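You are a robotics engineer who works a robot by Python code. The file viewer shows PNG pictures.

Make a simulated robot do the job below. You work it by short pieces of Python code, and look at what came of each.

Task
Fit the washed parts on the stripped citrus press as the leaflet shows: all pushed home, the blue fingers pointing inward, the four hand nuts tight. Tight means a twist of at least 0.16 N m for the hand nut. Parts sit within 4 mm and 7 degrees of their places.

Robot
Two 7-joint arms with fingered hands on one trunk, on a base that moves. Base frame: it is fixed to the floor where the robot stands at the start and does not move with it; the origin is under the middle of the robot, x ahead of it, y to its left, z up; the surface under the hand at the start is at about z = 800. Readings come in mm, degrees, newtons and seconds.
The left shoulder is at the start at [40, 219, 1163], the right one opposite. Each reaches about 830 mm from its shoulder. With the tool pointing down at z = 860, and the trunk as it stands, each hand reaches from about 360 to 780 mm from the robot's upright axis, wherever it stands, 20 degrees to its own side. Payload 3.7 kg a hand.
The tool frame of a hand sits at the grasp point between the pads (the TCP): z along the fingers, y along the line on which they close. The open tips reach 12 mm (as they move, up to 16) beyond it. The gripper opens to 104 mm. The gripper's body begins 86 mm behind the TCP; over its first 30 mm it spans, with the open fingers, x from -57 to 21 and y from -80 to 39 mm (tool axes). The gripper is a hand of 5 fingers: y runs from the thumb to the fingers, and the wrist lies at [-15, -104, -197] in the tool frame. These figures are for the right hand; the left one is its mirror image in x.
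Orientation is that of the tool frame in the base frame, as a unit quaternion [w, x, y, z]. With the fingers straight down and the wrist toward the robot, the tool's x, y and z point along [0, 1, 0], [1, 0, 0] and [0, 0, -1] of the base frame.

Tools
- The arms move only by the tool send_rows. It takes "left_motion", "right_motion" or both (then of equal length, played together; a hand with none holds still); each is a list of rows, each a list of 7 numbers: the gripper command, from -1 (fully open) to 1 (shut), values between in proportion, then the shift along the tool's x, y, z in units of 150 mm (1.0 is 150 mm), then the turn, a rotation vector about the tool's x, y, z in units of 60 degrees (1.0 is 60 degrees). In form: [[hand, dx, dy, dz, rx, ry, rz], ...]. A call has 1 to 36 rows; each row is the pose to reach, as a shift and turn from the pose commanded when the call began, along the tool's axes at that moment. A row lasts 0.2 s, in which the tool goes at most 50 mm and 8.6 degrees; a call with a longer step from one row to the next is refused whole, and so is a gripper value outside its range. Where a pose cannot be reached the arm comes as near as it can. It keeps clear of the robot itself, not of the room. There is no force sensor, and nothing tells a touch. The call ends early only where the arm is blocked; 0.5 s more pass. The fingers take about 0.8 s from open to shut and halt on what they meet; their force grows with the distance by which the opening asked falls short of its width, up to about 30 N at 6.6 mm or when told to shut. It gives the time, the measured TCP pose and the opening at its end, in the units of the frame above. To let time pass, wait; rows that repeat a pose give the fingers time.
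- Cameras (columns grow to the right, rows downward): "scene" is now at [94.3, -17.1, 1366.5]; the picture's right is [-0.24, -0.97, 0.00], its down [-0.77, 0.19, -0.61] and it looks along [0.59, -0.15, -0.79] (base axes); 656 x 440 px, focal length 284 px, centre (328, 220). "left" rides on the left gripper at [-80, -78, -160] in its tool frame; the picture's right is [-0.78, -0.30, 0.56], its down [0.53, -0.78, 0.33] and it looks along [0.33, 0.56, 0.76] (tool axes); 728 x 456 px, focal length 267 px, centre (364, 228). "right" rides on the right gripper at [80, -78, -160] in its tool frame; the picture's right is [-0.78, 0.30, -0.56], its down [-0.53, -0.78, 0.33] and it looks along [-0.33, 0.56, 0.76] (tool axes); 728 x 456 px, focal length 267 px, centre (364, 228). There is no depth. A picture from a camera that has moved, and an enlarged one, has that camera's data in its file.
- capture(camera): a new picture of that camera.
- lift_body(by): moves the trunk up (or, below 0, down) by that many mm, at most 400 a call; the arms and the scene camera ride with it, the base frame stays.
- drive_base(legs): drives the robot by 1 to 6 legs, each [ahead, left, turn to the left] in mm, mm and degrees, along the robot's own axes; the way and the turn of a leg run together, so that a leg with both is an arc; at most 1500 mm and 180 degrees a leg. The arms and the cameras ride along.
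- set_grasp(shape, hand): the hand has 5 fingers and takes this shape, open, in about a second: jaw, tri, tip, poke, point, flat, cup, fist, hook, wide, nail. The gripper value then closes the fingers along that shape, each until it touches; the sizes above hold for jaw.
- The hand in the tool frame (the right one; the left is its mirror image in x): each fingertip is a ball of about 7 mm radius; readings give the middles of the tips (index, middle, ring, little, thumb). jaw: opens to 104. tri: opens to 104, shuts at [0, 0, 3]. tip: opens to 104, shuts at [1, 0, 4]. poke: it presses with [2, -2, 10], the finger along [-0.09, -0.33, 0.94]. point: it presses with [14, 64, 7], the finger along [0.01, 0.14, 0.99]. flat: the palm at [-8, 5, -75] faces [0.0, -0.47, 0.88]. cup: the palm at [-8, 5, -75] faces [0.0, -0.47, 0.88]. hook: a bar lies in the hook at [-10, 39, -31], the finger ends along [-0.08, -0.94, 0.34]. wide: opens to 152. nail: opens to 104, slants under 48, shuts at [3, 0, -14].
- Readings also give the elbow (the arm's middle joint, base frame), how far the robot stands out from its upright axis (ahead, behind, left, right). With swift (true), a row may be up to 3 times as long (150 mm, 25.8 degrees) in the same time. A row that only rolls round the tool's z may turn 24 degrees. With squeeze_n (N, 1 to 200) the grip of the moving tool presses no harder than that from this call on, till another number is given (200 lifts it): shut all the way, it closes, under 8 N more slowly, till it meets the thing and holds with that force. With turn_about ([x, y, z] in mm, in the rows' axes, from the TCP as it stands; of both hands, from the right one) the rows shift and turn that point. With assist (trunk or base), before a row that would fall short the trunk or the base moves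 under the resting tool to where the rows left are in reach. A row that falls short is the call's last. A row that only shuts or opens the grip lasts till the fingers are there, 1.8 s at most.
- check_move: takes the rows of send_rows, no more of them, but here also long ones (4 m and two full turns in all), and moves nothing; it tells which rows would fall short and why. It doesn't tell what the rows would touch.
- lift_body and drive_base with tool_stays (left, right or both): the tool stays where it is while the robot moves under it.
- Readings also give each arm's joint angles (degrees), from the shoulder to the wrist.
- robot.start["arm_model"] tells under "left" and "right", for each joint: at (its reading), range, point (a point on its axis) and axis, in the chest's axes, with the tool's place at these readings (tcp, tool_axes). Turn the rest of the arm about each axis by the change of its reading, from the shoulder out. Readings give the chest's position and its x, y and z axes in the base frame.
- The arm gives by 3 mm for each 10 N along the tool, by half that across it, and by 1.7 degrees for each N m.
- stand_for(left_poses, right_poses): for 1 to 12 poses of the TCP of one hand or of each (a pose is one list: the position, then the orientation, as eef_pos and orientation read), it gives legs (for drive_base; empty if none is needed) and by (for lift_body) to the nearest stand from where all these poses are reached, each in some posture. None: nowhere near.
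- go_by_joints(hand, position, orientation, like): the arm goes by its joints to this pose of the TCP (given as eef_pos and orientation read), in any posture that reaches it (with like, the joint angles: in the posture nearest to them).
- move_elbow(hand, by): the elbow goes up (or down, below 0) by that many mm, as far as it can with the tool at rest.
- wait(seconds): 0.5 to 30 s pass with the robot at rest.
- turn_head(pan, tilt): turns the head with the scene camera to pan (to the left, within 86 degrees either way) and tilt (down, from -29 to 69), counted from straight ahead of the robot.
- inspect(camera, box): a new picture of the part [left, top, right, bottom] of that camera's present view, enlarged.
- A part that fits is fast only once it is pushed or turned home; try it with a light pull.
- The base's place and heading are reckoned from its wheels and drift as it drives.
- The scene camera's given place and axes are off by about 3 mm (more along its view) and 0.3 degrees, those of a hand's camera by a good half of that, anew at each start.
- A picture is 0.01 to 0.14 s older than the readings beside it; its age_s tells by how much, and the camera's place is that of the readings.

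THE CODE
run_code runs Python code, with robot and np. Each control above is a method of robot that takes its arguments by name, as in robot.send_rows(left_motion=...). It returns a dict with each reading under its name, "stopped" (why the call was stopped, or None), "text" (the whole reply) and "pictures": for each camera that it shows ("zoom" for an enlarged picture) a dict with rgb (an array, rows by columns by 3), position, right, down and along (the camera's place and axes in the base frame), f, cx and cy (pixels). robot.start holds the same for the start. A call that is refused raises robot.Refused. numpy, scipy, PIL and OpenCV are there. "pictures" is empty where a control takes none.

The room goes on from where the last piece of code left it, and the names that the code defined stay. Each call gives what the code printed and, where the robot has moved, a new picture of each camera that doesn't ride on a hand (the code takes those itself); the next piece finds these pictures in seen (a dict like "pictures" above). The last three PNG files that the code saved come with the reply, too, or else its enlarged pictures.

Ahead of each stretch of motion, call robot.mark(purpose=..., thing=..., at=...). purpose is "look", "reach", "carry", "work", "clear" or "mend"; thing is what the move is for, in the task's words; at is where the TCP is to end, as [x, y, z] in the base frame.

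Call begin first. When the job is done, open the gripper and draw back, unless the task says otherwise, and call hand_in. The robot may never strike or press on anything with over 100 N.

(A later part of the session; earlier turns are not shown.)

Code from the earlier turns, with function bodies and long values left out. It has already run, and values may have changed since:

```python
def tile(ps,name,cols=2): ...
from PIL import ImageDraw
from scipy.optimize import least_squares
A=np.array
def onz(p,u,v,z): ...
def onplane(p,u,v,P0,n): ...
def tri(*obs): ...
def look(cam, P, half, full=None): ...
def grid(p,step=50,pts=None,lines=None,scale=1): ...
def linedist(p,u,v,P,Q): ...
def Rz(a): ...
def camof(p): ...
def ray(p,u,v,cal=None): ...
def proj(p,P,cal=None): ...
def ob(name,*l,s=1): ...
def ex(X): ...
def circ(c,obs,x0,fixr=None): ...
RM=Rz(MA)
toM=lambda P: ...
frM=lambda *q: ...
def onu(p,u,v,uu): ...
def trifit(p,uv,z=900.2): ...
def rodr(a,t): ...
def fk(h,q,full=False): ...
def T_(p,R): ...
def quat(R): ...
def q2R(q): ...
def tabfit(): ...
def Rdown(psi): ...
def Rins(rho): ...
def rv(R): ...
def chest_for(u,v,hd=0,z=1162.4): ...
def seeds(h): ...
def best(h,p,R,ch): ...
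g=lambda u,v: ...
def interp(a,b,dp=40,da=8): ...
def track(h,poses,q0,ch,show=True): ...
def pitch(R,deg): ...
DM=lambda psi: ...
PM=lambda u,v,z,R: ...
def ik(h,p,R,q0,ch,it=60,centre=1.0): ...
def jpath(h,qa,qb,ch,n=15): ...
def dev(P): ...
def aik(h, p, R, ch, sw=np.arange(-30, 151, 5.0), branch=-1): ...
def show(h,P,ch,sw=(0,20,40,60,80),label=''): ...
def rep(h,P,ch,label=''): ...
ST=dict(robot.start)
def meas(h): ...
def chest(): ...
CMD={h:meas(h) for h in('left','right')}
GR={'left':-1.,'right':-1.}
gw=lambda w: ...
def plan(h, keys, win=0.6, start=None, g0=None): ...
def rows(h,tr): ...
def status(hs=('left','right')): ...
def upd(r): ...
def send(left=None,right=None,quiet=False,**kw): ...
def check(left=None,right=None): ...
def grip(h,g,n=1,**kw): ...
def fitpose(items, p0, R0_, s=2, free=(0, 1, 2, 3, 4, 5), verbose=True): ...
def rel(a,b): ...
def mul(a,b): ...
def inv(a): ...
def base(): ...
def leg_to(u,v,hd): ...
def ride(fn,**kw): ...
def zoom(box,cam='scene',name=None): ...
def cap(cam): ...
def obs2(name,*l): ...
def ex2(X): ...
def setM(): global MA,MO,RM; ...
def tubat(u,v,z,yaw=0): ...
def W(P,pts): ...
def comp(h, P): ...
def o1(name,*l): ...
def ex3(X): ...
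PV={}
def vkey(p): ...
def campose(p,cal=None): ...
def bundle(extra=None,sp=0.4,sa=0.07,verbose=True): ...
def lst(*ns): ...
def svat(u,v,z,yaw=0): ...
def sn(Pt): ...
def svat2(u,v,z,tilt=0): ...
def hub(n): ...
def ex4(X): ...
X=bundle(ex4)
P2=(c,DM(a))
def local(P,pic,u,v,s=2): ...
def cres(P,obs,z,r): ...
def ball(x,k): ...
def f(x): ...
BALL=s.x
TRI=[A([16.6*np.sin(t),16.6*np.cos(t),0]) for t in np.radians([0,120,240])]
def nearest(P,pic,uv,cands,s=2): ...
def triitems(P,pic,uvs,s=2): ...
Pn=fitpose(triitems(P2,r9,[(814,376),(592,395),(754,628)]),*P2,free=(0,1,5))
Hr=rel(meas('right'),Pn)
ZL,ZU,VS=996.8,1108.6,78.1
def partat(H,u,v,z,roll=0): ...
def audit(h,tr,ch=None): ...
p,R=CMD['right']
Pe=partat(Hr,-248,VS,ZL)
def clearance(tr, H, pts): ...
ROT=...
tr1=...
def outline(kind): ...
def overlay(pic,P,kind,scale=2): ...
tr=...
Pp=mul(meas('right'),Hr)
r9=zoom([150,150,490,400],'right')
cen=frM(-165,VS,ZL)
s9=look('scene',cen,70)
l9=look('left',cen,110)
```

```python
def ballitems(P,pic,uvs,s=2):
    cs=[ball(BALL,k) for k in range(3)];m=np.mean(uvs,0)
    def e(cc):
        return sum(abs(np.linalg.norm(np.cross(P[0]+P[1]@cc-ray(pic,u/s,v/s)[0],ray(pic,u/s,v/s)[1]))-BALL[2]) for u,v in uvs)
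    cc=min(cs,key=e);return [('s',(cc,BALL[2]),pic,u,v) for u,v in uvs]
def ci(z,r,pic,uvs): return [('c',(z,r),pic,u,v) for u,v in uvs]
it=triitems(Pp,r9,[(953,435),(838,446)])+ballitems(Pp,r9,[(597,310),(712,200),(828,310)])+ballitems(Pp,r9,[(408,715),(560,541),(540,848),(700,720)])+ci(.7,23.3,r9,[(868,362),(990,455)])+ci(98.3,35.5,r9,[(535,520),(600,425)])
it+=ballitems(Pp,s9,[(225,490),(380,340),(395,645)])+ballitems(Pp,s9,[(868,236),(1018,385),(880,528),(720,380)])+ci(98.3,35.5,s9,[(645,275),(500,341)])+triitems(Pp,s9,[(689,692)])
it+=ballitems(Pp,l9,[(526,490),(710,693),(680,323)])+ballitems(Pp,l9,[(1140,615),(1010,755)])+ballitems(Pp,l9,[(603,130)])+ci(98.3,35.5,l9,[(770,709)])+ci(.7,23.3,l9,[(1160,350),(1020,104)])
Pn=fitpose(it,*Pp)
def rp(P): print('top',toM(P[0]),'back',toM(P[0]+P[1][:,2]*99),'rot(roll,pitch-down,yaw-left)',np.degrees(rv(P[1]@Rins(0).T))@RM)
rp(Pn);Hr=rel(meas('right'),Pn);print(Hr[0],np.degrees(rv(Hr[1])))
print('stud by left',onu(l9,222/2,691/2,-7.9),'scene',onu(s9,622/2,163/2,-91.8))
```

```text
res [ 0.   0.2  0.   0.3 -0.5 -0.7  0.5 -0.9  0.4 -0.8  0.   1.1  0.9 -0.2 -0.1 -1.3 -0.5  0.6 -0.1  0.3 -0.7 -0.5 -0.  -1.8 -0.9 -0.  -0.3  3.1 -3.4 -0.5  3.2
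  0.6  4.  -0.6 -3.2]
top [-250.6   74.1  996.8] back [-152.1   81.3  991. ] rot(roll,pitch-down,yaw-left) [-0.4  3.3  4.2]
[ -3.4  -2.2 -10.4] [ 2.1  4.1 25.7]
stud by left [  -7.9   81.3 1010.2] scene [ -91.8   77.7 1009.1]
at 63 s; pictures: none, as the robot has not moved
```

```python
def register(pic,obs,s=2,sp=0.7,sa=0.12):
    k=vkey(pic);obs=[(o if len(o)==4 else (*o,pic)) for o in obs]
    def f(x):
        PV[k]=x;r=[x/A([sp]*3+[sa]*3)]
        for n,u,v,p in obs:
            P=X[n] if isinstance(n,str) else n;D=np.linalg.norm(P-A(p['position']))
            e=(proj(p,P)-A([u,v])/s)/p['f']*D/0.35;r.append(e/(1+(e/2)**2)**.25)
        return np.concatenate(r)
    r0=f(np.zeros(6))[6:]*.35;o=least_squares(f,np.zeros(6));PV[k]=o.x;print(k[0],'pv',np.round(o.x,2).tolist(),'before',r0,'after',o.fun[6:]*.35)
register(l9,[('rLL',224,688),('rLR',385,224),('kLL',436,555),('kLLl',494,660),('tUL',38,45)])
register(s9,[('kLL',622,163),('pLa',331,198),('pLb',283,234),('pLc',359,220)])
Pn=fitpose(it,*Pp);rp(Pn)
for cam in(r9,s9,l9):
    pass
Pq=fitpose([i for i in it if i[2] is not l9],*Pp);rp(Pq)
Pq=fitpose([i for i in it if i[2] is not r9],*Pp);rp(Pq)
Pq=fitpose([i for i in it if i[2] is r9],*Pp);rp(Pq)
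tile([overlay(r9,Pn,'r',1),overlay(s9,Pn,'r',1),overlay(l9,Pn,'r',1)],'z1.png')
```

```text
left pv [0.74, -0.24, 0.15, 0.12, -0.02, 0.06] before [ 0.7 -1.2  0.3 -1.3  0.9 -0.9  0.6 -0.7  0.8 -1.1] after [ 0.1 -0.3 -0.5 -0.1  0.4  0.1 -0.1  0.5  0.2 -0.1]
scene pv [-0.24, -0.2, -0.01, 0.02, 0.01, -0.04] before [-0.6 -0.5 -0.1 -0.  -0.2 -0.2 -0.4 -0.4] after [-0.4 -0.3  0.2  0.2  0.1  0.1 -0.1 -0.1]
res [ 0.   0.2  0.1  0.1 -0.7 -0.6  0.7 -1.   0.5 -0.9  0.1  1.   0.9 -0.3 -0.  -1.1 -0.3  0.3  0.3  0.  -1.2 -0.2  0.4 -1.3 -0.8  0.1 -1.1  2.1 -2.4 -0.1  2.1
 -0.2  2.9  0.1 -2.4]
top [-250.6   74.2  996.9] back [-152.1   81.2  990.7] rot(roll,pitch-down,yaw-left) [-0.4  3.6  4.1]
res [ 0.4  0.1  0.5  0.1 -0.1 -0.8  0.1 -0.5  0.3 -0.6 -0.3  1.   0.5  0.1  0.  -1.1 -0.5  0.5  0.1 -0.1 -1.  -0.1  0.1 -1.5 -0.7  0. ]
top [-250.8   74.   997.2] back [-152.3   81.1  991.3] rot(roll,pitch-down,yaw-left) [-0.3  3.4  4.2]
res [-0.   0.4 -0.1  0.4  0.  -0.9  0.1  1.  -0.5  0.3 -0.3 -0.3 -0.   0.1  0.1  0.2 -0.2  0.6  0.5  0.2]
top [-248.2   73.3  994.6] back [-149.8   81.5  988. ] rot(roll,pitch-down,yaw-left) [-0.5  3.8  4.7]
res [ 0.1 -0.1  0.2 -0.3  0.1 -0.5  0.3 -0.3 -0.  -0.  -0.1  0.8  0.9  0.3  0.2]
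top [-249.7   74.2  997.9] back [-151.1   81.   991.8] rot(roll,pitch-down,yaw-left) [-0.2  3.5  4. ]
at 63 s; pictures: z1.png
```

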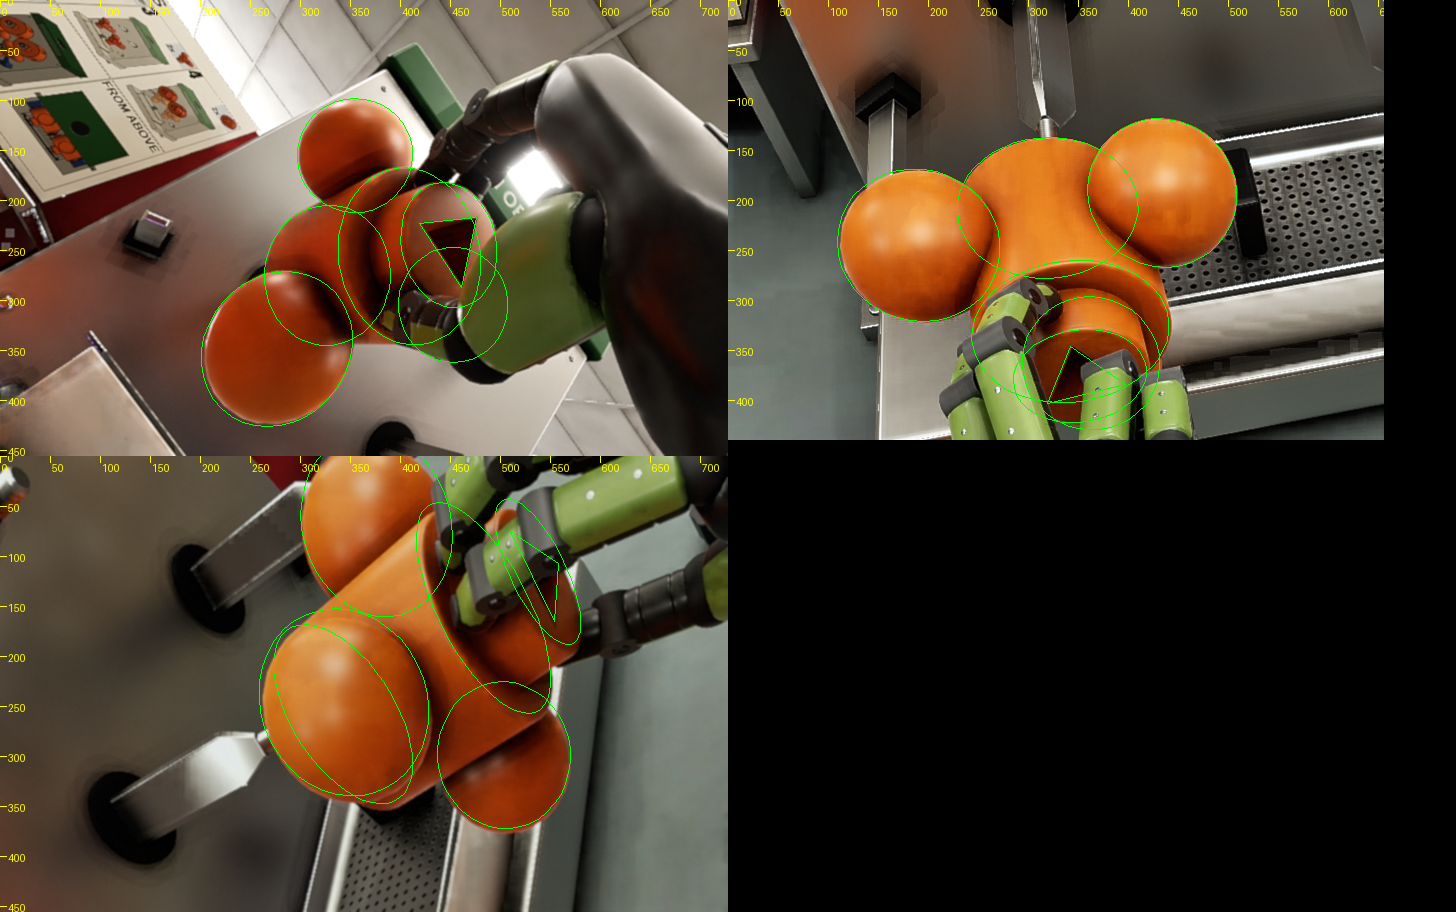

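```python
R=cap('right');ra=look('right',frM(-50,161,950),45,R);rb=look('right',frM(-70,-78,997),80,R)
grid(ra,pts=[X[k] for k in('pLta','pLtb','pLtc','pLtd','pLb','pLc')],scale=2).save('z1.png');grid(rb,pts=[X['tLR'],X['kLR'],frM(-8,-78.1,ZL)],scale=2).save('z2.png');grid(R).save('z3.png')
```

```text
at 63 s; pictures: z1.png, z2.png, z3.png
```

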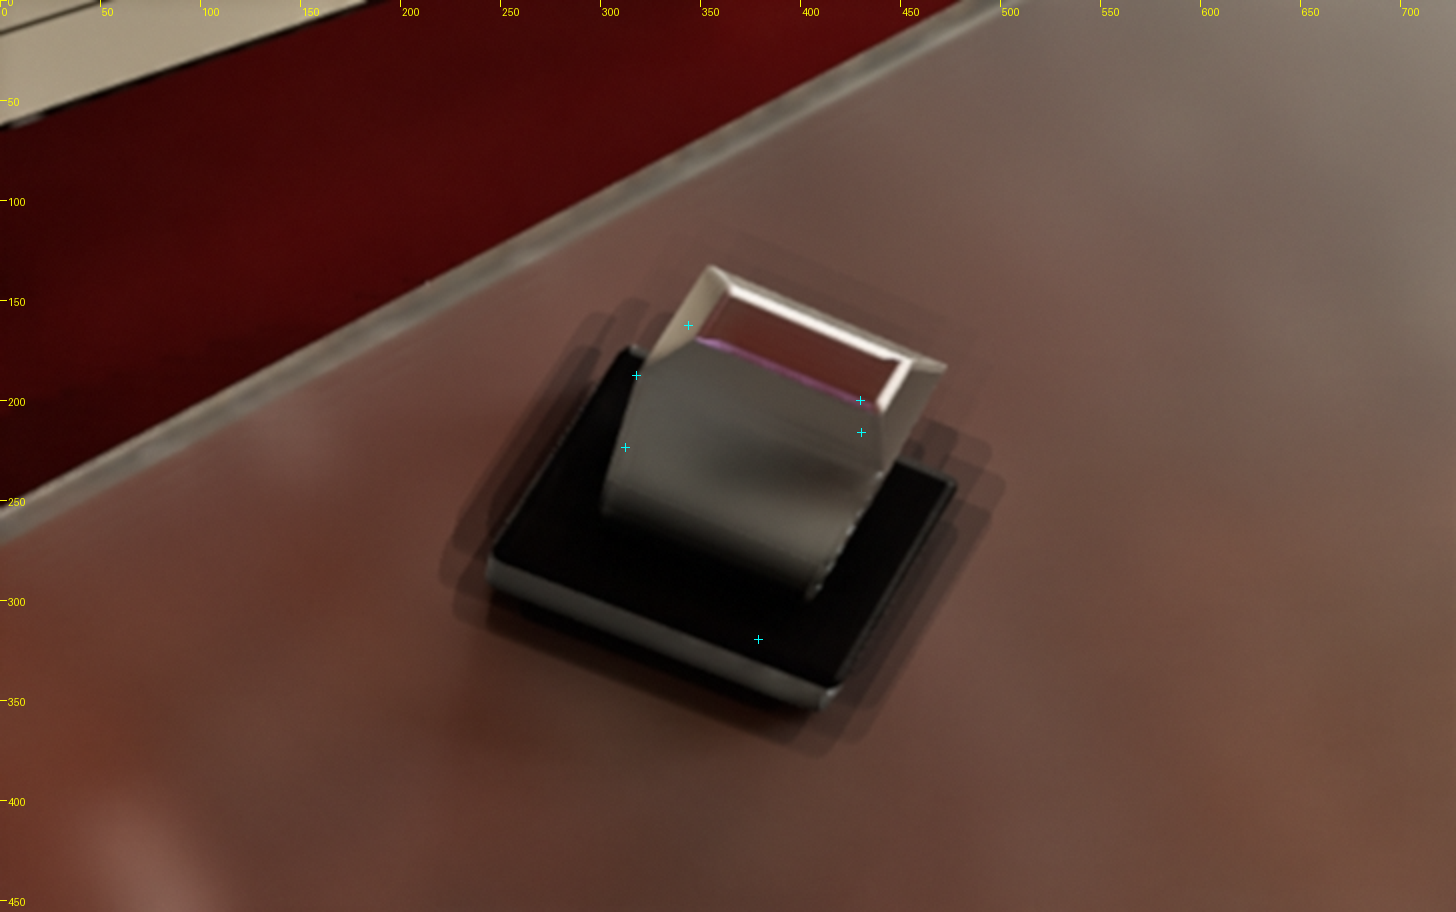

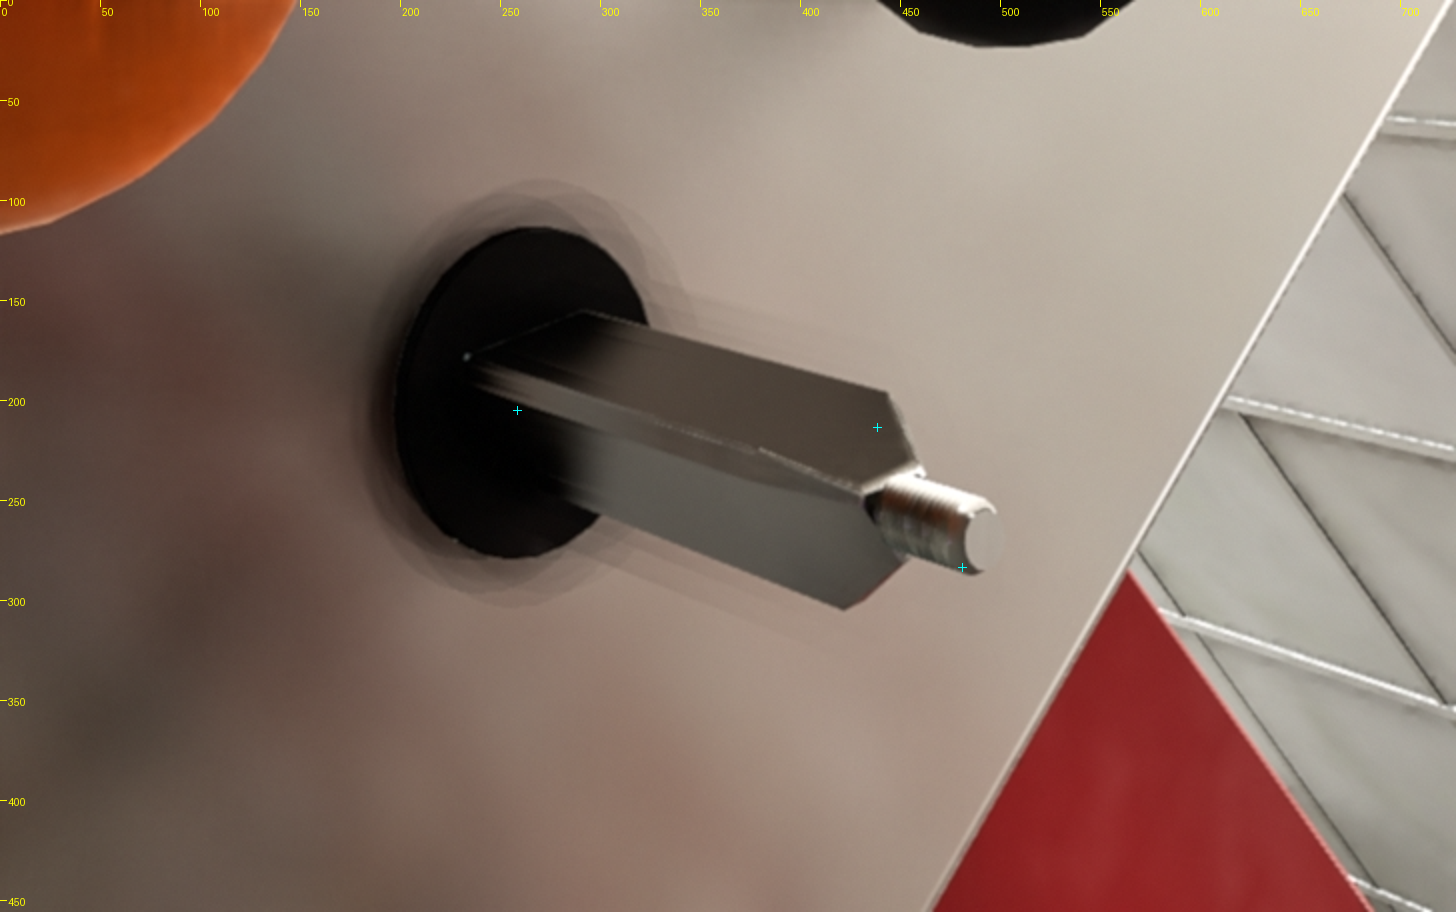

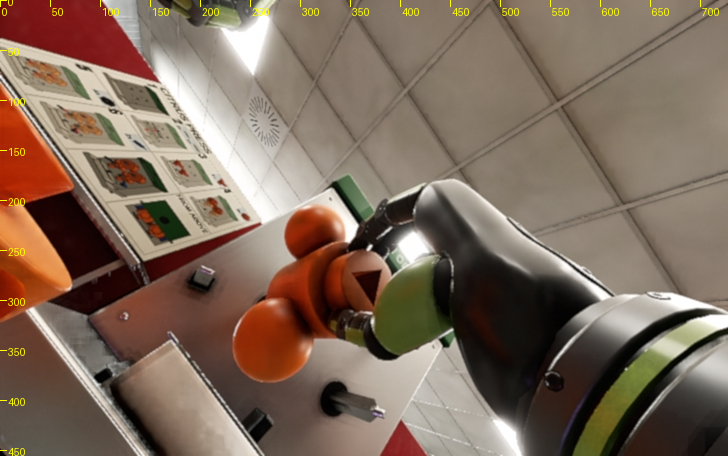

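```python
obs2('tLR',(rb,985,540));obs2('kLR',(rb,888,395));obs2('rLR',(rb,590,312))
obs2('pLtb',(ra,729,287));obs2('pLta',(ra,912,360));obs2('pLtc',(ra,880,410));obs2('pLtd',(ra,697,340));obs2('pLc',(ra,813,598))
for n,u,v in [('rLL',224,688),('rLR',385,224),('kLL',436,555),('kLLl',494,660),('tUL',38,45)]: obs2(n,(l9,u,v))
for n,u,v in [('kLL',622,163),('pLa',331,198),('pLb',283,234),('pLc',359,220)]: obs2(n,(s9,u,v))
X=bundle(ex4);setM();lst('tLL','tLR','rLR','kLR','pLta','pLtb','pLtc','pLtd','pLc','baseFR','n4','d1a','b1nlb','r2a')
Pn=fitpose(it,*Pp);rp(Pn)
Pq=fitpose([i for i in it if i[2] is not r9],*Pp);rp(Pq)
Pq=fitpose([i for i in it if i[2] is r9],*Pp);rp(Pq)
```

```text
{'scene': [0.52, -0.23, -2.87, -0.11, 0.07, 0.27], 'left': [1.23, 0.13, 1.25, 0.11, -0.04, 0.09], 'right': [1.0, -1.36, 0.57, -0.09, -0.15, 0.03]} {0: [0.13, 1.89, 0.02], 1: [0.0, 0.0, 0.0]} rms 0.55 sd [0.8 0.8 0.7 0.5 0.6 0.6 0.7 0.5 0.6]
('scene', 0, 94.3, -17.1, 1366.5) 58 [-0.11, 0.08, 0.01, 0.02, -0.01, 0.01]
('left', 0, 396.3, 201.8, 1384.7) 23 [-0.14, 0.11, 0.33, -0.03, -0.09, 0.06]
('right', 0, 201.8, -14.8, 1435.2) 35 [0.29, -0.06, -0.39, 0.04, 0.06, -0.04]
('left', 0, 456.9, 11.9, 1009.6) 5 [0.24, -0.2, -0.11, 0.02, 0.02, -0.04]
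('left', 1, 229.6, 93.3, 1158.3) 10 [0.05, -0.58, 0.38, 0.08, 0.07, -0.03]
('right', 1, 86.9, -232.4, 1435.8) 30 [0.18, 0.02, -0.37, 0.02, 0.03, 0.02]
('right', 1, 86.1, -233.4, 1437.2) 1 [-0.11, 0.0, -0.07, 0.01, -0.05, -0.01]
('right', 1, 95.4, -391.8, 927.9) 7 [-0.27, -0.06, 0.77, -0.03, -0.05, 0.01]
('scene', 1, -18.9, -212.9, 1366.6) 35 [0.06, -0.1, -0.05, -0.01, 0.0, 0.02]
('left', 1, 197.1, -169.8, 1083.3) 19 [-0.49, 0.39, 0.39, -0.04, -0.06, -0.01]
('left', 1, 230.0, 93.7, 1158.1) 5 [0.31, -0.28, -0.02, 0.08, 0.02, 0.05]
('scene', 1, -17.5, -213.8, 1365.0) 3 [0.09, 0.04, 0.06, -0.01, 0.02, 0.0]
('scene', 1, -17.9, -213.0, 1367.1) 2 [0.06, 0.0, -0.01, 0.0, 0.02, 0.0]
('left', 1, 282.8, -362.4, 1028.2) 11 [0.11, 0.58, -0.95, -0.09, 0.03, -0.02]
('right', 1, 177.2, -148.6, 892.7) 8 [-0.3, 0.38, -0.02, -0.09, -0.06, 0.01]
('scene', 1, -17.3, -210.4, 1366.0) 4 [-0.07, -0.06, -0.03, 0.01, -0.01, -0.01]
('right', 1, 297.7, -650.0, 1080.8) 7 [0.29, -0.37, 0.1, 0.05, 0.05, 0.02]
('scene', 1, -18.5, -211.7, 1365.6) 6 [-0.02, 0.03, -0.0, -0.01, -0.01, -0.0]
M [ 548.6 -341.1    0. ] -11.505332540354601
tLL [-123.    78.1  998.4] [0.4, 0.3, 0.2, 0.2, 0.5, 0.2, 0.2, 0.1]
tLR [-123.   -78.2  998.4] [0.7, 0.9, 0.2, 0.2, 0.2, 0.2, 0.1, 0.3, 0.9]
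rLR [  -8.   -78.1 1011.6] [0.4, 0.3, 0.6, 0.0, 0.4, 0.4]
kLR [ -91.4  -78.  1011.5] [0.3, 0.4, 0.1, 0.4]
pLta [-76.6 156.1 956.2] [0.6, 0.1, 0.4, 0.2]
pLtb [-76.1 166.2 950.2] [0.3, 0.6, 0.6, 0.3]
pLtc [-76.1 154.4 953.1] [0.5, 0.5, 0.2]
pLtd [-75.8 164.6 947. ] [0.4, 0.2, 0.3]
pLc [-18.1 151.5 952.2] [0.3, 0.3, 0.2, 0.1]
baseFR [-136.5 -197.9  846.9] [0.8, 0.8, 0.6, 0.7, 0.1, 0.2, 0.4]
n4 [-221.3 -225.   820.8] [0.2, 0.4, 0.4, 0.3]
d1a [-241.5  552.7  898.3] [0.1, 0.1, 0.1]
b1nlb [-158.3  418.   799. ] [0.3, 0.1, 0.2]
r2a [ -80.1 -419.2  899.4] [0.2, 0.2, 0.1]
res [-0.5 -0.3  0.  -0.1 -0.7 -0.6  1.2 -0.   0.1  0.1 -0.   0.8  1.4 -0.1 -0.4  0.1  0.3  0.   0.3 -0.2 -0.9  0.3  0.8 -0.4  0.1 -0.3 -0.3  0.5 -0.4  0.1  1.1
 -0.1  1.4  0.4 -0.3]
top [-248.9   73.4  996.7] back [-150.4   81.   990.2] rot(roll,pitch-down,yaw-left) [-0.7  3.8  4.4]
res [-0.   0.4 -0.   0.4  0.1 -0.9  0.1  1.1 -0.5  0.2 -0.4 -0.2  0.1  0.1  0.1  0.3 -0.1  0.6  0.6  0.3]
top [-248.4   73.4  996.3] back [-149.9   81.6  989.5] rot(roll,pitch-down,yaw-left) [-0.5  3.9  4.8]
res [ 0.1 -0.1  0.2 -0.3  0.1 -0.5  0.3 -0.3 -0.  -0.  -0.1  0.8  0.9  0.3  0.2]
top [-250.1   73.4  996.2] back [-151.5   80.4  990. ] rot(roll,pitch-down,yaw-left) [-0.1  3.6  4. ]
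at 63 s; pictures: none, as the robot has not moved
```

```python
from scipy.ndimage import map_coordinates,gaussian_filter
def consts():
    global ZL,ZU,VS
    ZL=float(np.mean([X['tLL'][2],X['tLR'][2]]));ZU=float(np.mean([X['tUL'][2],X['tUR'][2]]));VS=float(np.linalg.norm(X['tLL']-X['tLR'])/2);print(ZL,ZU,VS)
consts()
def chans(pic):
    if '_o' not in pic:
        im=gaussian_filter(pic['rgb'].astype(float),(1,1,0));pic['_o']=(im[...,0]-im[...,2])/(im.sum(2)+40);pic['_l']=np.log(im.sum(2)+30)
    return pic['_o'],pic['_l']
def edge(ch,q,n,rng,sign,thr):
    t=np.arange(-rng,rng+.1,.5);xy=q+np.outer(t,n)
    H,W_=ch.shape
    if xy.min()<2 or xy[:,0].max()>W_-2 or xy[:,1].max()>H-2: return None
    v=map_coordinates(ch,[xy[:,1]-.5,xy[:,0]-.5],order=1);g=sign*(v[8:]-v[:-8]);i=int(np.argmax(g))
    if g[i]<thr or i==0 or i==len(g)-1: return None
    a,b,c=g[i-1:i+2];dl=0.5*(a-c)/(a-2*b+c) if a-2*b+c<0 else 0
    return q+n*(t[i+4]+dl*.5)
def autoitems(P,pic,kind,mm):
    O,Lm=chans(pic);o,_=campose(pic);out=[];D=np.linalg.norm(P[0]-o);rng=max(4,mm*pic['f']/D)
    def loop(pts,item,chn,sign,thr):
        q=proj(pic,A(pts));cq=q.mean(0);n_=len(q)
        for i in range(n_):
            t=q[(i+1)%n_]-q[i-1];n=A([t[1],-t[0]]);n/=np.linalg.norm(n)
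            if n@(q[i]-cq)<0:n=-n
            e=edge(chn,q[i],n,rng,sign,thr)
            if e is not None: out.append((*item,pic,*(e*2)))
    ts=np.linspace(0,2*np.pi,36,endpoint=False)
    circ=[(.7,23.3)]+([(98.3,35.5),(23.2,35.5)] if kind=='r' else [(98.3,64.4),(23.2,64.4)])
    for z,r in circ: loop(W(P,[(r*np.sin(t),r*np.cos(t),z) for t in ts]),('c',(z,r)),O,-1,.17)
    if kind=='r':
        for k in range(3):
            cm=ball(BALL,k);cc=P[0]+P[1]@cm;e=cc-o;Dd=np.linalg.norm(e);e/=Dd;a=np.cross(e,[0,0,1]);a/=np.linalg.norm(a);b=np.cross(e,a);r_=BALL[2]
            loop([cc-e*r_*r_/Dd+r_*np.sqrt(1-(r_/Dd)**2)*(a*np.cos(t)+b*np.sin(t)) for t in ts[::2]],('s',(cm,r_)),O,-1,.17)
    if (o-P[0])@P[1][:,2]<-0.35*D:
        cq=proj(pic,P[0])
        for i in range(3):
            a,b=TRI[i],TRI[(i+1)%3];qa,qb=proj(pic,A(W(P,[a,b])));n=A([(qb-qa)[1],-(qb-qa)[0]]);n/=np.linalg.norm(n)
            if n@(qa-cq)<0:n=-n
            for t in np.linspace(.15,.85,6):
                e=edge(Lm,qa+(qb-qa)*t,n,rng*.7,1,.25)
                if e is not None: out.append(('l',(a,b),pic,*(e*2)))
    return out
def resid(items,P):
    p,R=P;r=[]
    for k,m,pic,u,v in items:
        o,d=ray(pic,u/2,v/2)
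        if k=='l': r.append(linedist(pic,u/2,v/2,p+R@A(m[0]),p+R@A(m[1])))
        elif k=='s': r.append(np.linalg.norm(np.cross(p+R@A(m[0])-o,d))-m[1])
        else:
            ol=(o-p)@R;dl=d@R;q=ol+dl*(m[0]-ol[2])/dl[2];n=q[:2]/np.linalg.norm(q[:2]);w=np.cross(dl,[-n[1],n[0],0]);w/=np.linalg.norm(w);r.append((np.linalg.norm(q[:2])-m[1])*abs(w[:2]@n))
    return A(r)
def autofit(P,pics,kind,steps=(7,4,2.5),free=(0,1,2,3,4,5)):
    for mm in steps:
        it=sum([autoitems(P,p,kind,mm) for p in pics],[]);P=fitpose(it,*P,verbose=False,free=free)
    r=resid(it,P);it2=[i for i,x in zip(it,r) if abs(x)<1.2];P=fitpose(it2,*P,verbose=False,free=free);r2=resid(it2,P)
    print('autofit',[sum(i[2] is p for i in it2) for p in pics],'of',len(it),'rms %.2f'%np.sqrt(np.mean(r2**2)));return P
Pa=autofit(Pn,[r9,s9,l9],'r');rp(Pa)
Hr=rel(meas('right'),Pa)
send(right=plan('right',[(comp('right',partat(Hr,-133-99,VS,ZL)),35,None,10)],win=.4));print(ST['right_fingertips'])
Pp=mul(meas('right'),Hr);rp(Pp)
r9=zoom([150,150,490,400],'right');s9=look('scene',cen,70);l9=look('left',cen,110)
Pa=autofit(Pp,[r9,s9,l9],'r');rp(Pa)
tile([overlay(r9,Pa,'r',1),overlay(s9,Pa,'r',1),overlay(l9,Pa,'r',1)],'z1.png')
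```

```text
998.4304406776399 1110.527640559701 78.15726421846121
autofit [43, 71, 53] of 175 rms 0.55
top [-249.5   73.2  996.6] back [-151.    81.2  991.5] rot(roll,pitch-down,yaw-left) [-0.7  3.   4.6]
t 64.2 rows 5 chest z 1162.0
right M [-222.6   83.3  998.7] err [-0.9 -1.1 -2.3] [0.  0.2 0.1] w 31.6 q [  56   13 -108  105  -75  -96   70] elb [-378. -242.  983.]
[[8.7, 23.1, 4.1], [-10.2, 25.1, 3.7], [-24.9, -4.5, -65.5], [-37.5, -6.4, -70.2], [-0.4, -29.7, 2.5]]
top [-233.1   78.6  997.5] back [-134.1   77.9  997.7] rot(roll,pitch-down,yaw-left) [-0.2 -0.1 -0.4]
autofit [27, 73, 43] of 150 rms 0.50
top [-232.2   78.4  997.8] back [-133.2   79.3  998.8] rot(roll,pitch-down,yaw-left) [ 0.6 -0.6  0.5]
at 64 s; pictures: scene, z1.png
```

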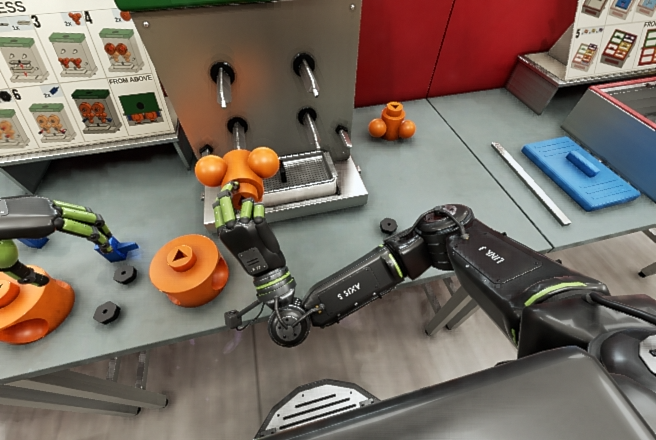

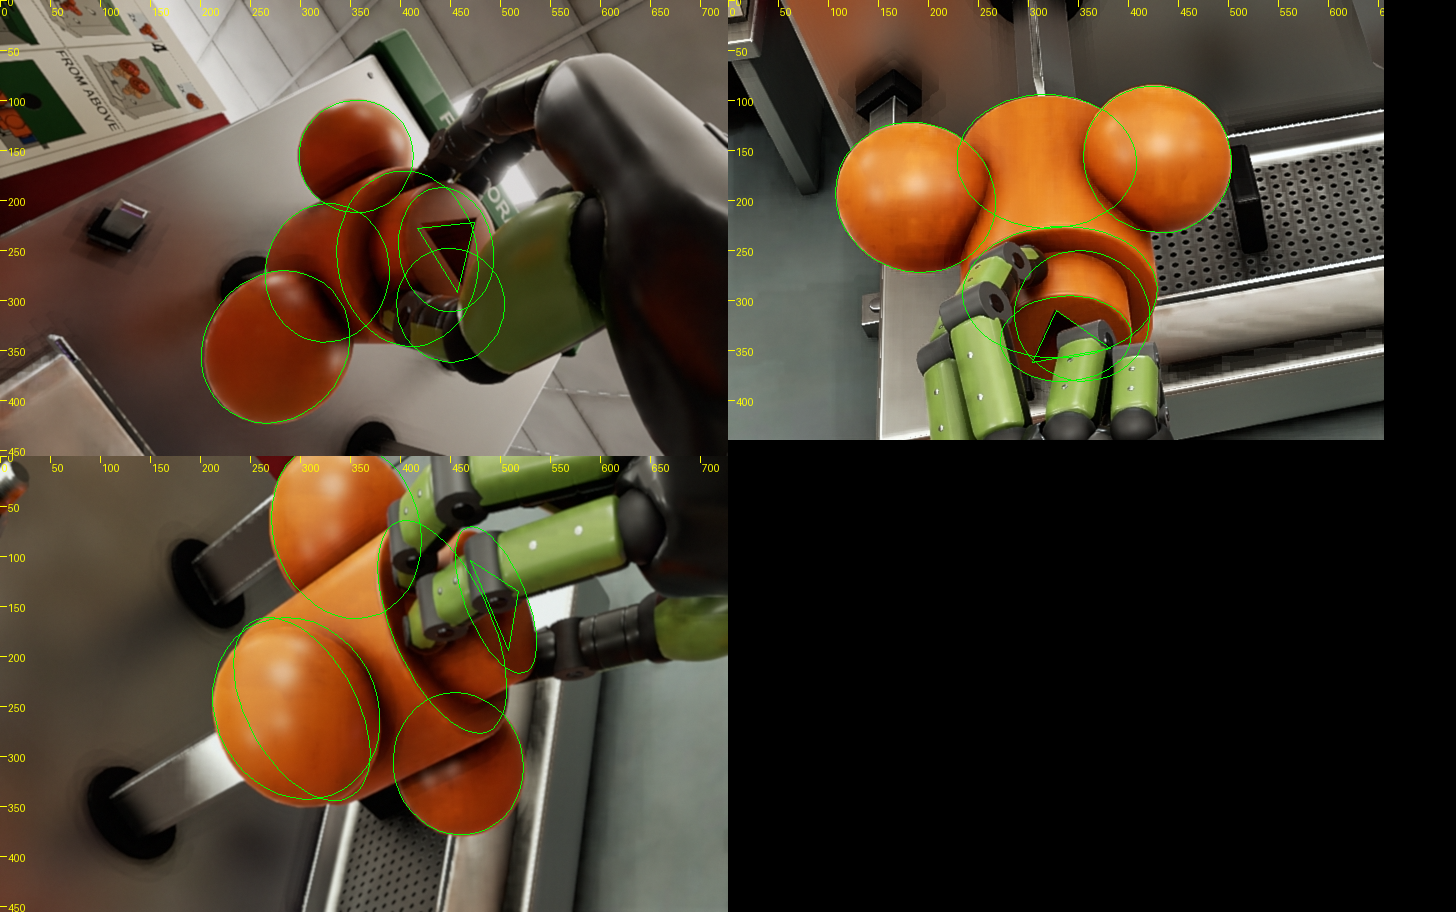

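```python
Hr=rel(meas('right'),Pa)
robot.mark(purpose='carry',thing='ball rotor',at=partat(Hr,-107,VS,ZL)[0].tolist())
def advance(h,H,ub,v,z,speed=40,L=99,win=.3,roll=0):
    send(**{h:plan(h,[(ins_off(h,partat(H,ub-L,v,z,roll)),speed,None)],win=win)});print(ST[h+'_fingertips']);rp(mul(meas(h),H))
OFF={}
def setoff(h): m=meas(h);c=CMD[h];OFF[h]=(c[0]-m[0],c[1]@m[1].T)
def ins_off(h,P): return (P[0]+OFF[h][0],OFF[h][1]@P[1])
setoff('right')
advance('right',Hr,-102,VS,ZL)
lag=(CMD['right'][0]-OFF['right'][0]-meas('right')[0])@RM;print('lag',lag)
if lag[0]<2.5:
    advance('right',Hr,-80,VS,ZL);lag=(CMD['right'][0]-OFF['right'][0]-meas('right')[0])@RM;print('lag',lag)
Pp=mul(meas('right'),Hr)
r9=zoom([150,150,490,400],'right');s9=look('scene',cen+RM@A([50,0,0]),70);l9=look('left',cen+RM@A([50,0,0]),110)
Pa=autofit(Pp,[r9,s9,l9],'r');rp(Pa)
tile([overlay(r9,Pa,'r',1),overlay(s9,Pa,'r',1),overlay(l9,Pa,'r',1)],'z1.png')
```

```text
t 65.7 rows 6 chest z 1162.2
right M [-191.1   83.7  999.6] err [-0.6 -0.4 -1.9] [-0.2  0.   0.4] w 31.6 q [  58   13 -107  100  -72  -93   74] elb [-375. -238.  991.]
[[8.7, 23.1, 4.1], [-10.2, 25.1, 3.7], [-24.9, -4.5, -65.5], [-37.5, -6.4, -70.2], [-0.4, -29.7, 2.5]]
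top [-200.6   78.8  998.8] back [-101.6   79.3  999.2] rot(roll,pitch-down,yaw-left) [-0.2 -0.2  0.3]
lag [-0.3 -0.7 -0.4]
t 67.1 rows 5 chest z 1162.2
right M [-169.7   83.9  999.9] err [-1.2 -0.2 -1.6] [-0.1 -0.1  0.4] w 31.6 q [  59   13 -106   97  -71  -91   77] elb [-366. -240. 1001.]
[[8.7, 23.1, 4.1], [-10.2, 25.1, 3.7], [-24.9, -4.5, -65.5], [-37.5, -6.4, -70.2], [-0.4, -29.7, 2.5]]
top [-179.2   79.   999.1] back [-80.2  79.4 999.7] rot(roll,pitch-down,yaw-left) [-0.1 -0.4  0.3]
lag [ 0.3 -0.9 -0.7]
autofit [40, 63, 30] of 143 rms 0.48
top [-178.7   78.3  998.8] back [-79.7  78.5 999.5] rot(roll,pitch-down,yaw-left) [-0.2 -0.4  0.1]
at 67 s; pictures: scene, z1.png
```

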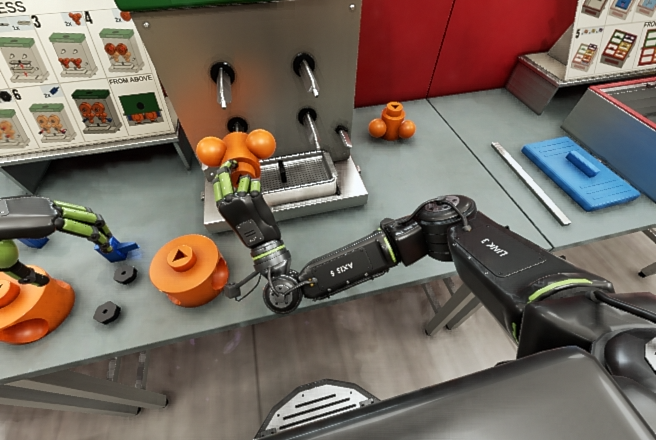

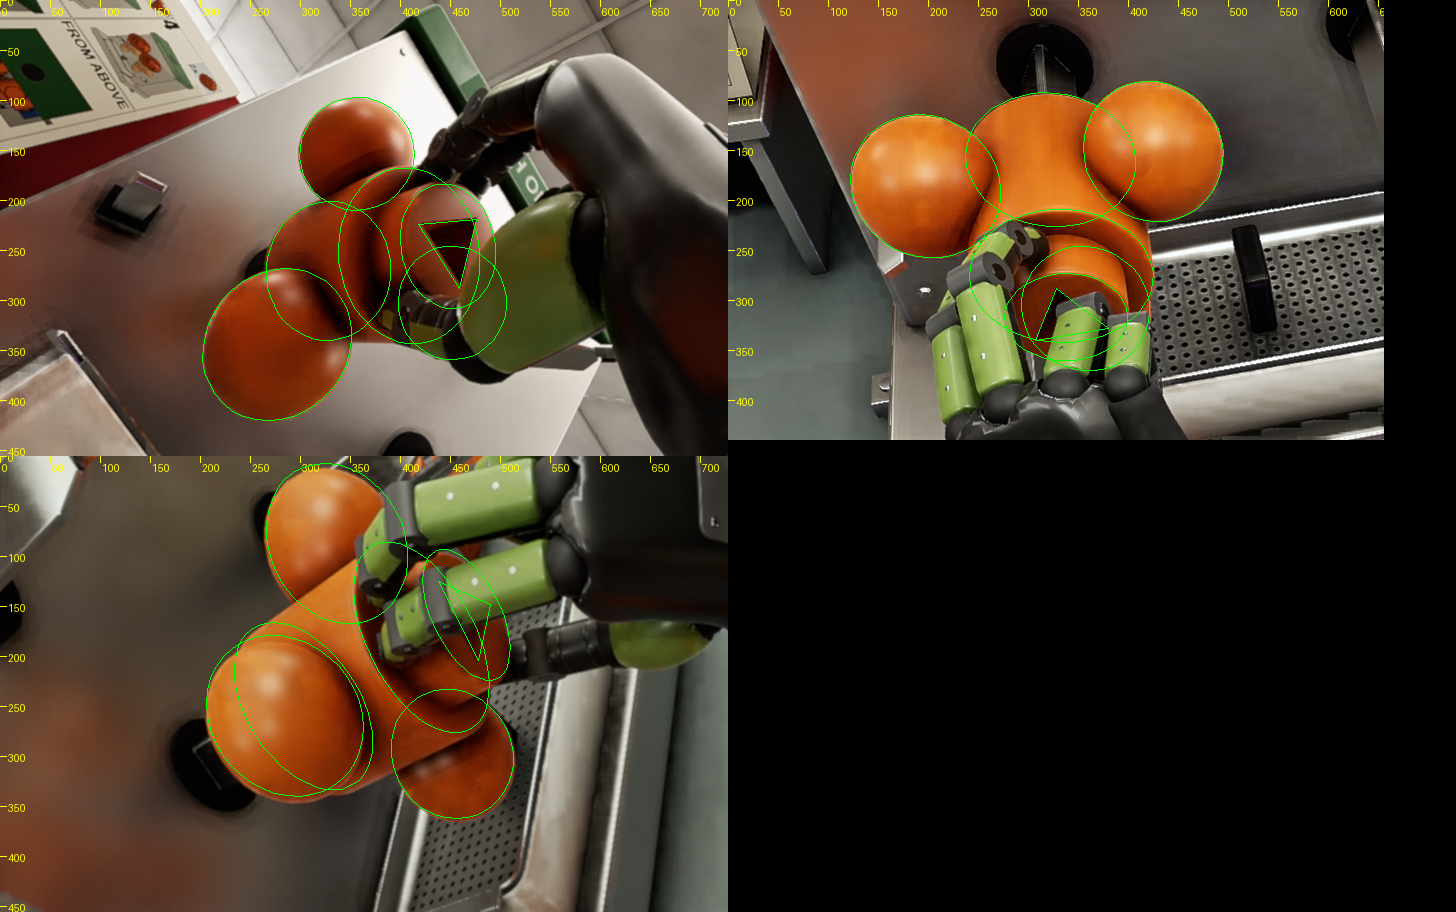

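```python
setoff('right');Hr=rel(meas('right'),Pa)
send(right=plan('right',[(ins_off('right',partat(Hr,-18-99,VS,ZL+.3)),55,None),(ins_off('right',partat(Hr,-4-99,VS,ZL+.3)),20,None)],win=.3));print(ST['right_fingertips'])
print('lag',(CMD['right'][0]-OFF['right'][0]-meas('right')[0])@RM)
Pp=mul(meas('right'),Hr);rp(Pp)
r9=zoom([150,150,490,400],'right');s9=look('scene',frM(-60,VS,ZL),60);l9=look('left',frM(-60,VS,ZL),90)
Pa=autofit(Pp,[r9,s9,l9],'r');rp(Pa)
tile([overlay(r9,Pa,'r',1),grid(s9),grid(l9)],'z1.png')
```

```text
t 69.5 rows 11 chest z 1163.0
right M [-97.9  84.6 999.3] err [-5.1  0.7 -2. ] [ 0.1 -0.3  0.4] w 32.1 q [  62   11 -103   83  -68  -83   87] elb [-358. -230. 1014.]
[[8.0, 23.4, 2.6], [-9.1, 24.5, 4.1], [-24.9, -4.5, -65.5], [-37.5, -6.4, -70.2], [-0.4, -29.7, 2.5]]
lag [ 3.9 -0.9  0.5]
top [-106.9   79.1  998.2] back [ -7.9  79.1 998.4] rot(roll,pitch-down,yaw-left) [ 0.1 -0.1 -0. ]
autofit [23, 43, 28] of 100 rms 0.58
top [-108.1   78.6  998. ] back [  -9.1   78.2 1000.3] rot(roll,pitch-down,yaw-left) [ 0.1 -1.4 -0.2]
at 70 s; pictures: scene, z1.png
```

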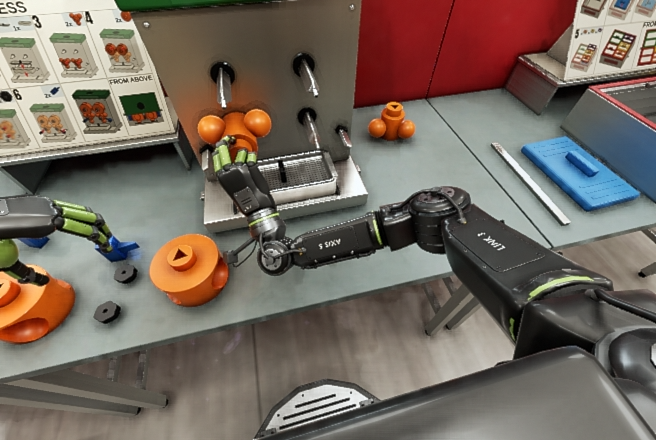

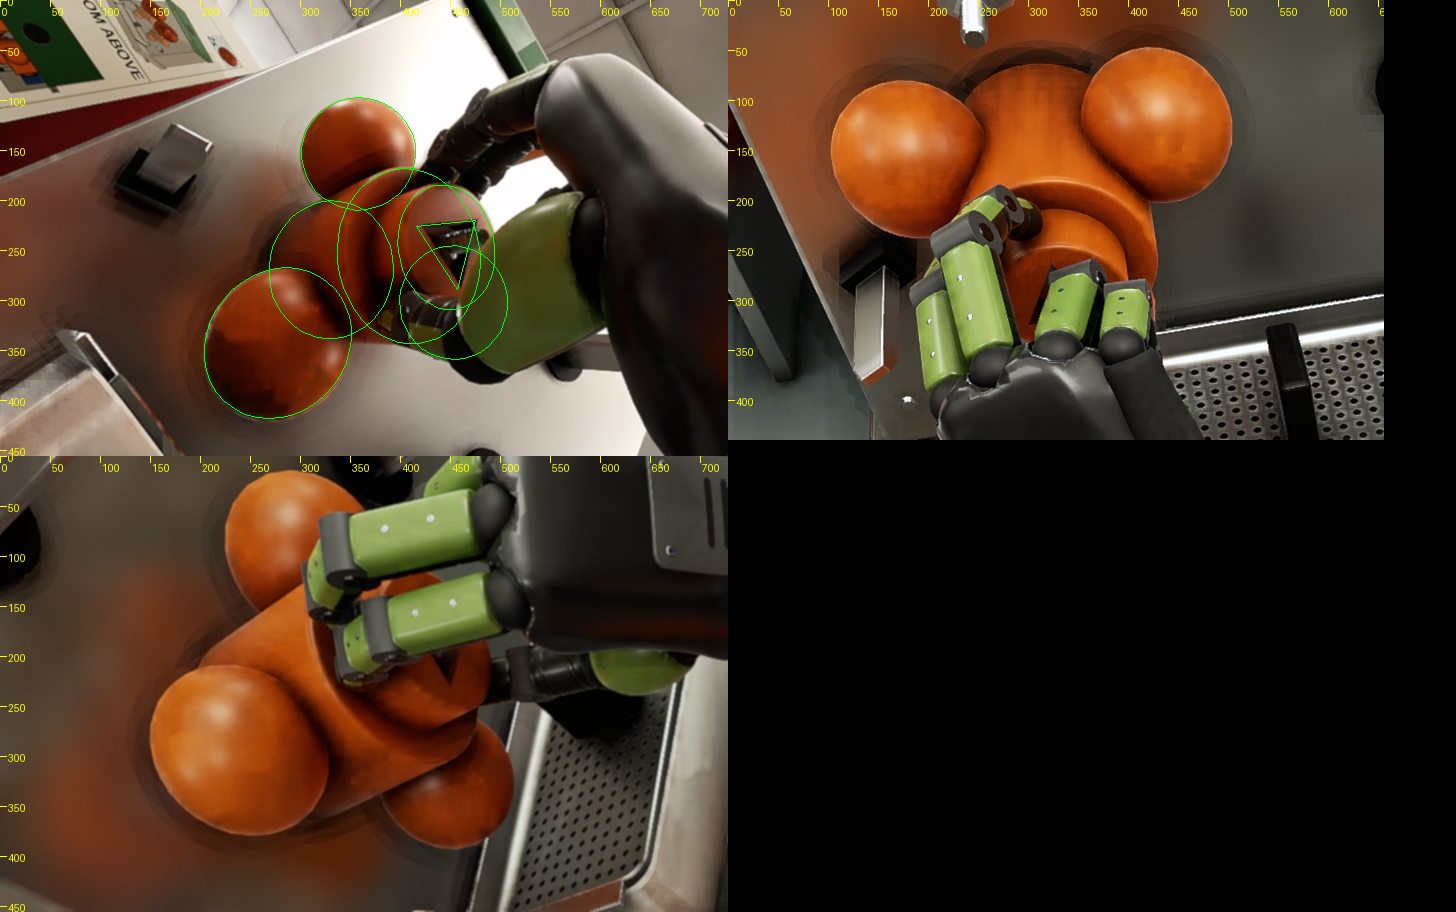

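```python
def release(h,w=66,back=3.):
    p,R=CMD[h];p=p-RM[:,0]*back
    return [(GR[h],p,R),(gw(w),p,R),(gw(w),p,R),(gw(w),p,R)],(p,R)
robot.mark(purpose='clear',thing='ball rotor',at=frM(-200,60,1000).tolist())
t0,P0=release('right')
tr=t0+plan('right',[((P0[0]-RM[:,0]*40,P0[1]),90,None),((P0[0]+RM@A([-95,-25,5]),P0[1]),160,None)],start=P0,g0=gw(66),win=.4)
send(right=tr)
s9=look('scene',frM(-60,VS,ZL),60);l9=look('left',frM(-60,VS,ZL),90);r9=look('right',frM(-60,VS,ZL),110)
Pa=autofit((frM(-107,VS,ZL),Rins(0)),[r9,s9,l9],'r');rp(Pa)
tile([overlay(r9,Pa,'r',1),grid(s9),grid(l9)],'z1.png')
c,a,_=hub('r1');print(toM(c),a)
ch2=chest_for(-585,-120,8)
for ps in(20,30,42): rep('right',(c-[0,0,6.5],DM(ps)),ch2)
tr=plan('right',[(PM(-205,-130,1010,pitch(DM(25),72)),200,None),(PM(-215,-320,1005,pitch(DM(22),12)),200,gw(75))])
audit('right',tr);check(right=tr)
```

```text
t 73.0 rows 11 chest z 1163.0
right M [-191.8   58.6 1003.7] err [-1.  -0.3 -2.6] [-0.   0.3 -0.2] w 68.4 q [  59   18 -106  105  -72  -93   74] elb [-374. -267.  999.]
autofit [52, 67, 56] of 177 rms 0.53
top [-108.7   78.5  997.8] back [ -9.7  79.1 999.6] rot(roll,pitch-down,yaw-left) [ 0.  -1.   0.3]
[ 139.5 -370.3  899.4] 42.08859465836971
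 sw (np.float64(-30.0), np.float64(135.0)) 35.0 [ 60  29 -26  50  47 -67 -14] 48 [-241. -443. 1037.]
 sw (np.float64(-30.0), np.float64(135.0)) 35.0 [ 63  29 -27  43  55 -68 -28] 41 [-234. -440. 1051.]
 sw (np.float64(-30.0), np.float64(125.0)) 35.0 [ 69  27 -30  30  64 -69 -48] 28 [-220. -428. 1078.]
margins [38, 34, 28, 21, 15, 11, 8, 5, 4, 4, 6, 10, 15, 20, 23, 25]
16 rows: every row is in reach
right fingertips at the last pose, as now bent (base frame): [[312.0, -597.0, 1006.0], [316.0, -614.0, 1008.0], [260.0, -636.0, 1057.0], [259.0, -647.0, 1065.0], [235.0, -620.0, 992.0]]
at 73 s; pictures: scene, z1.png
```

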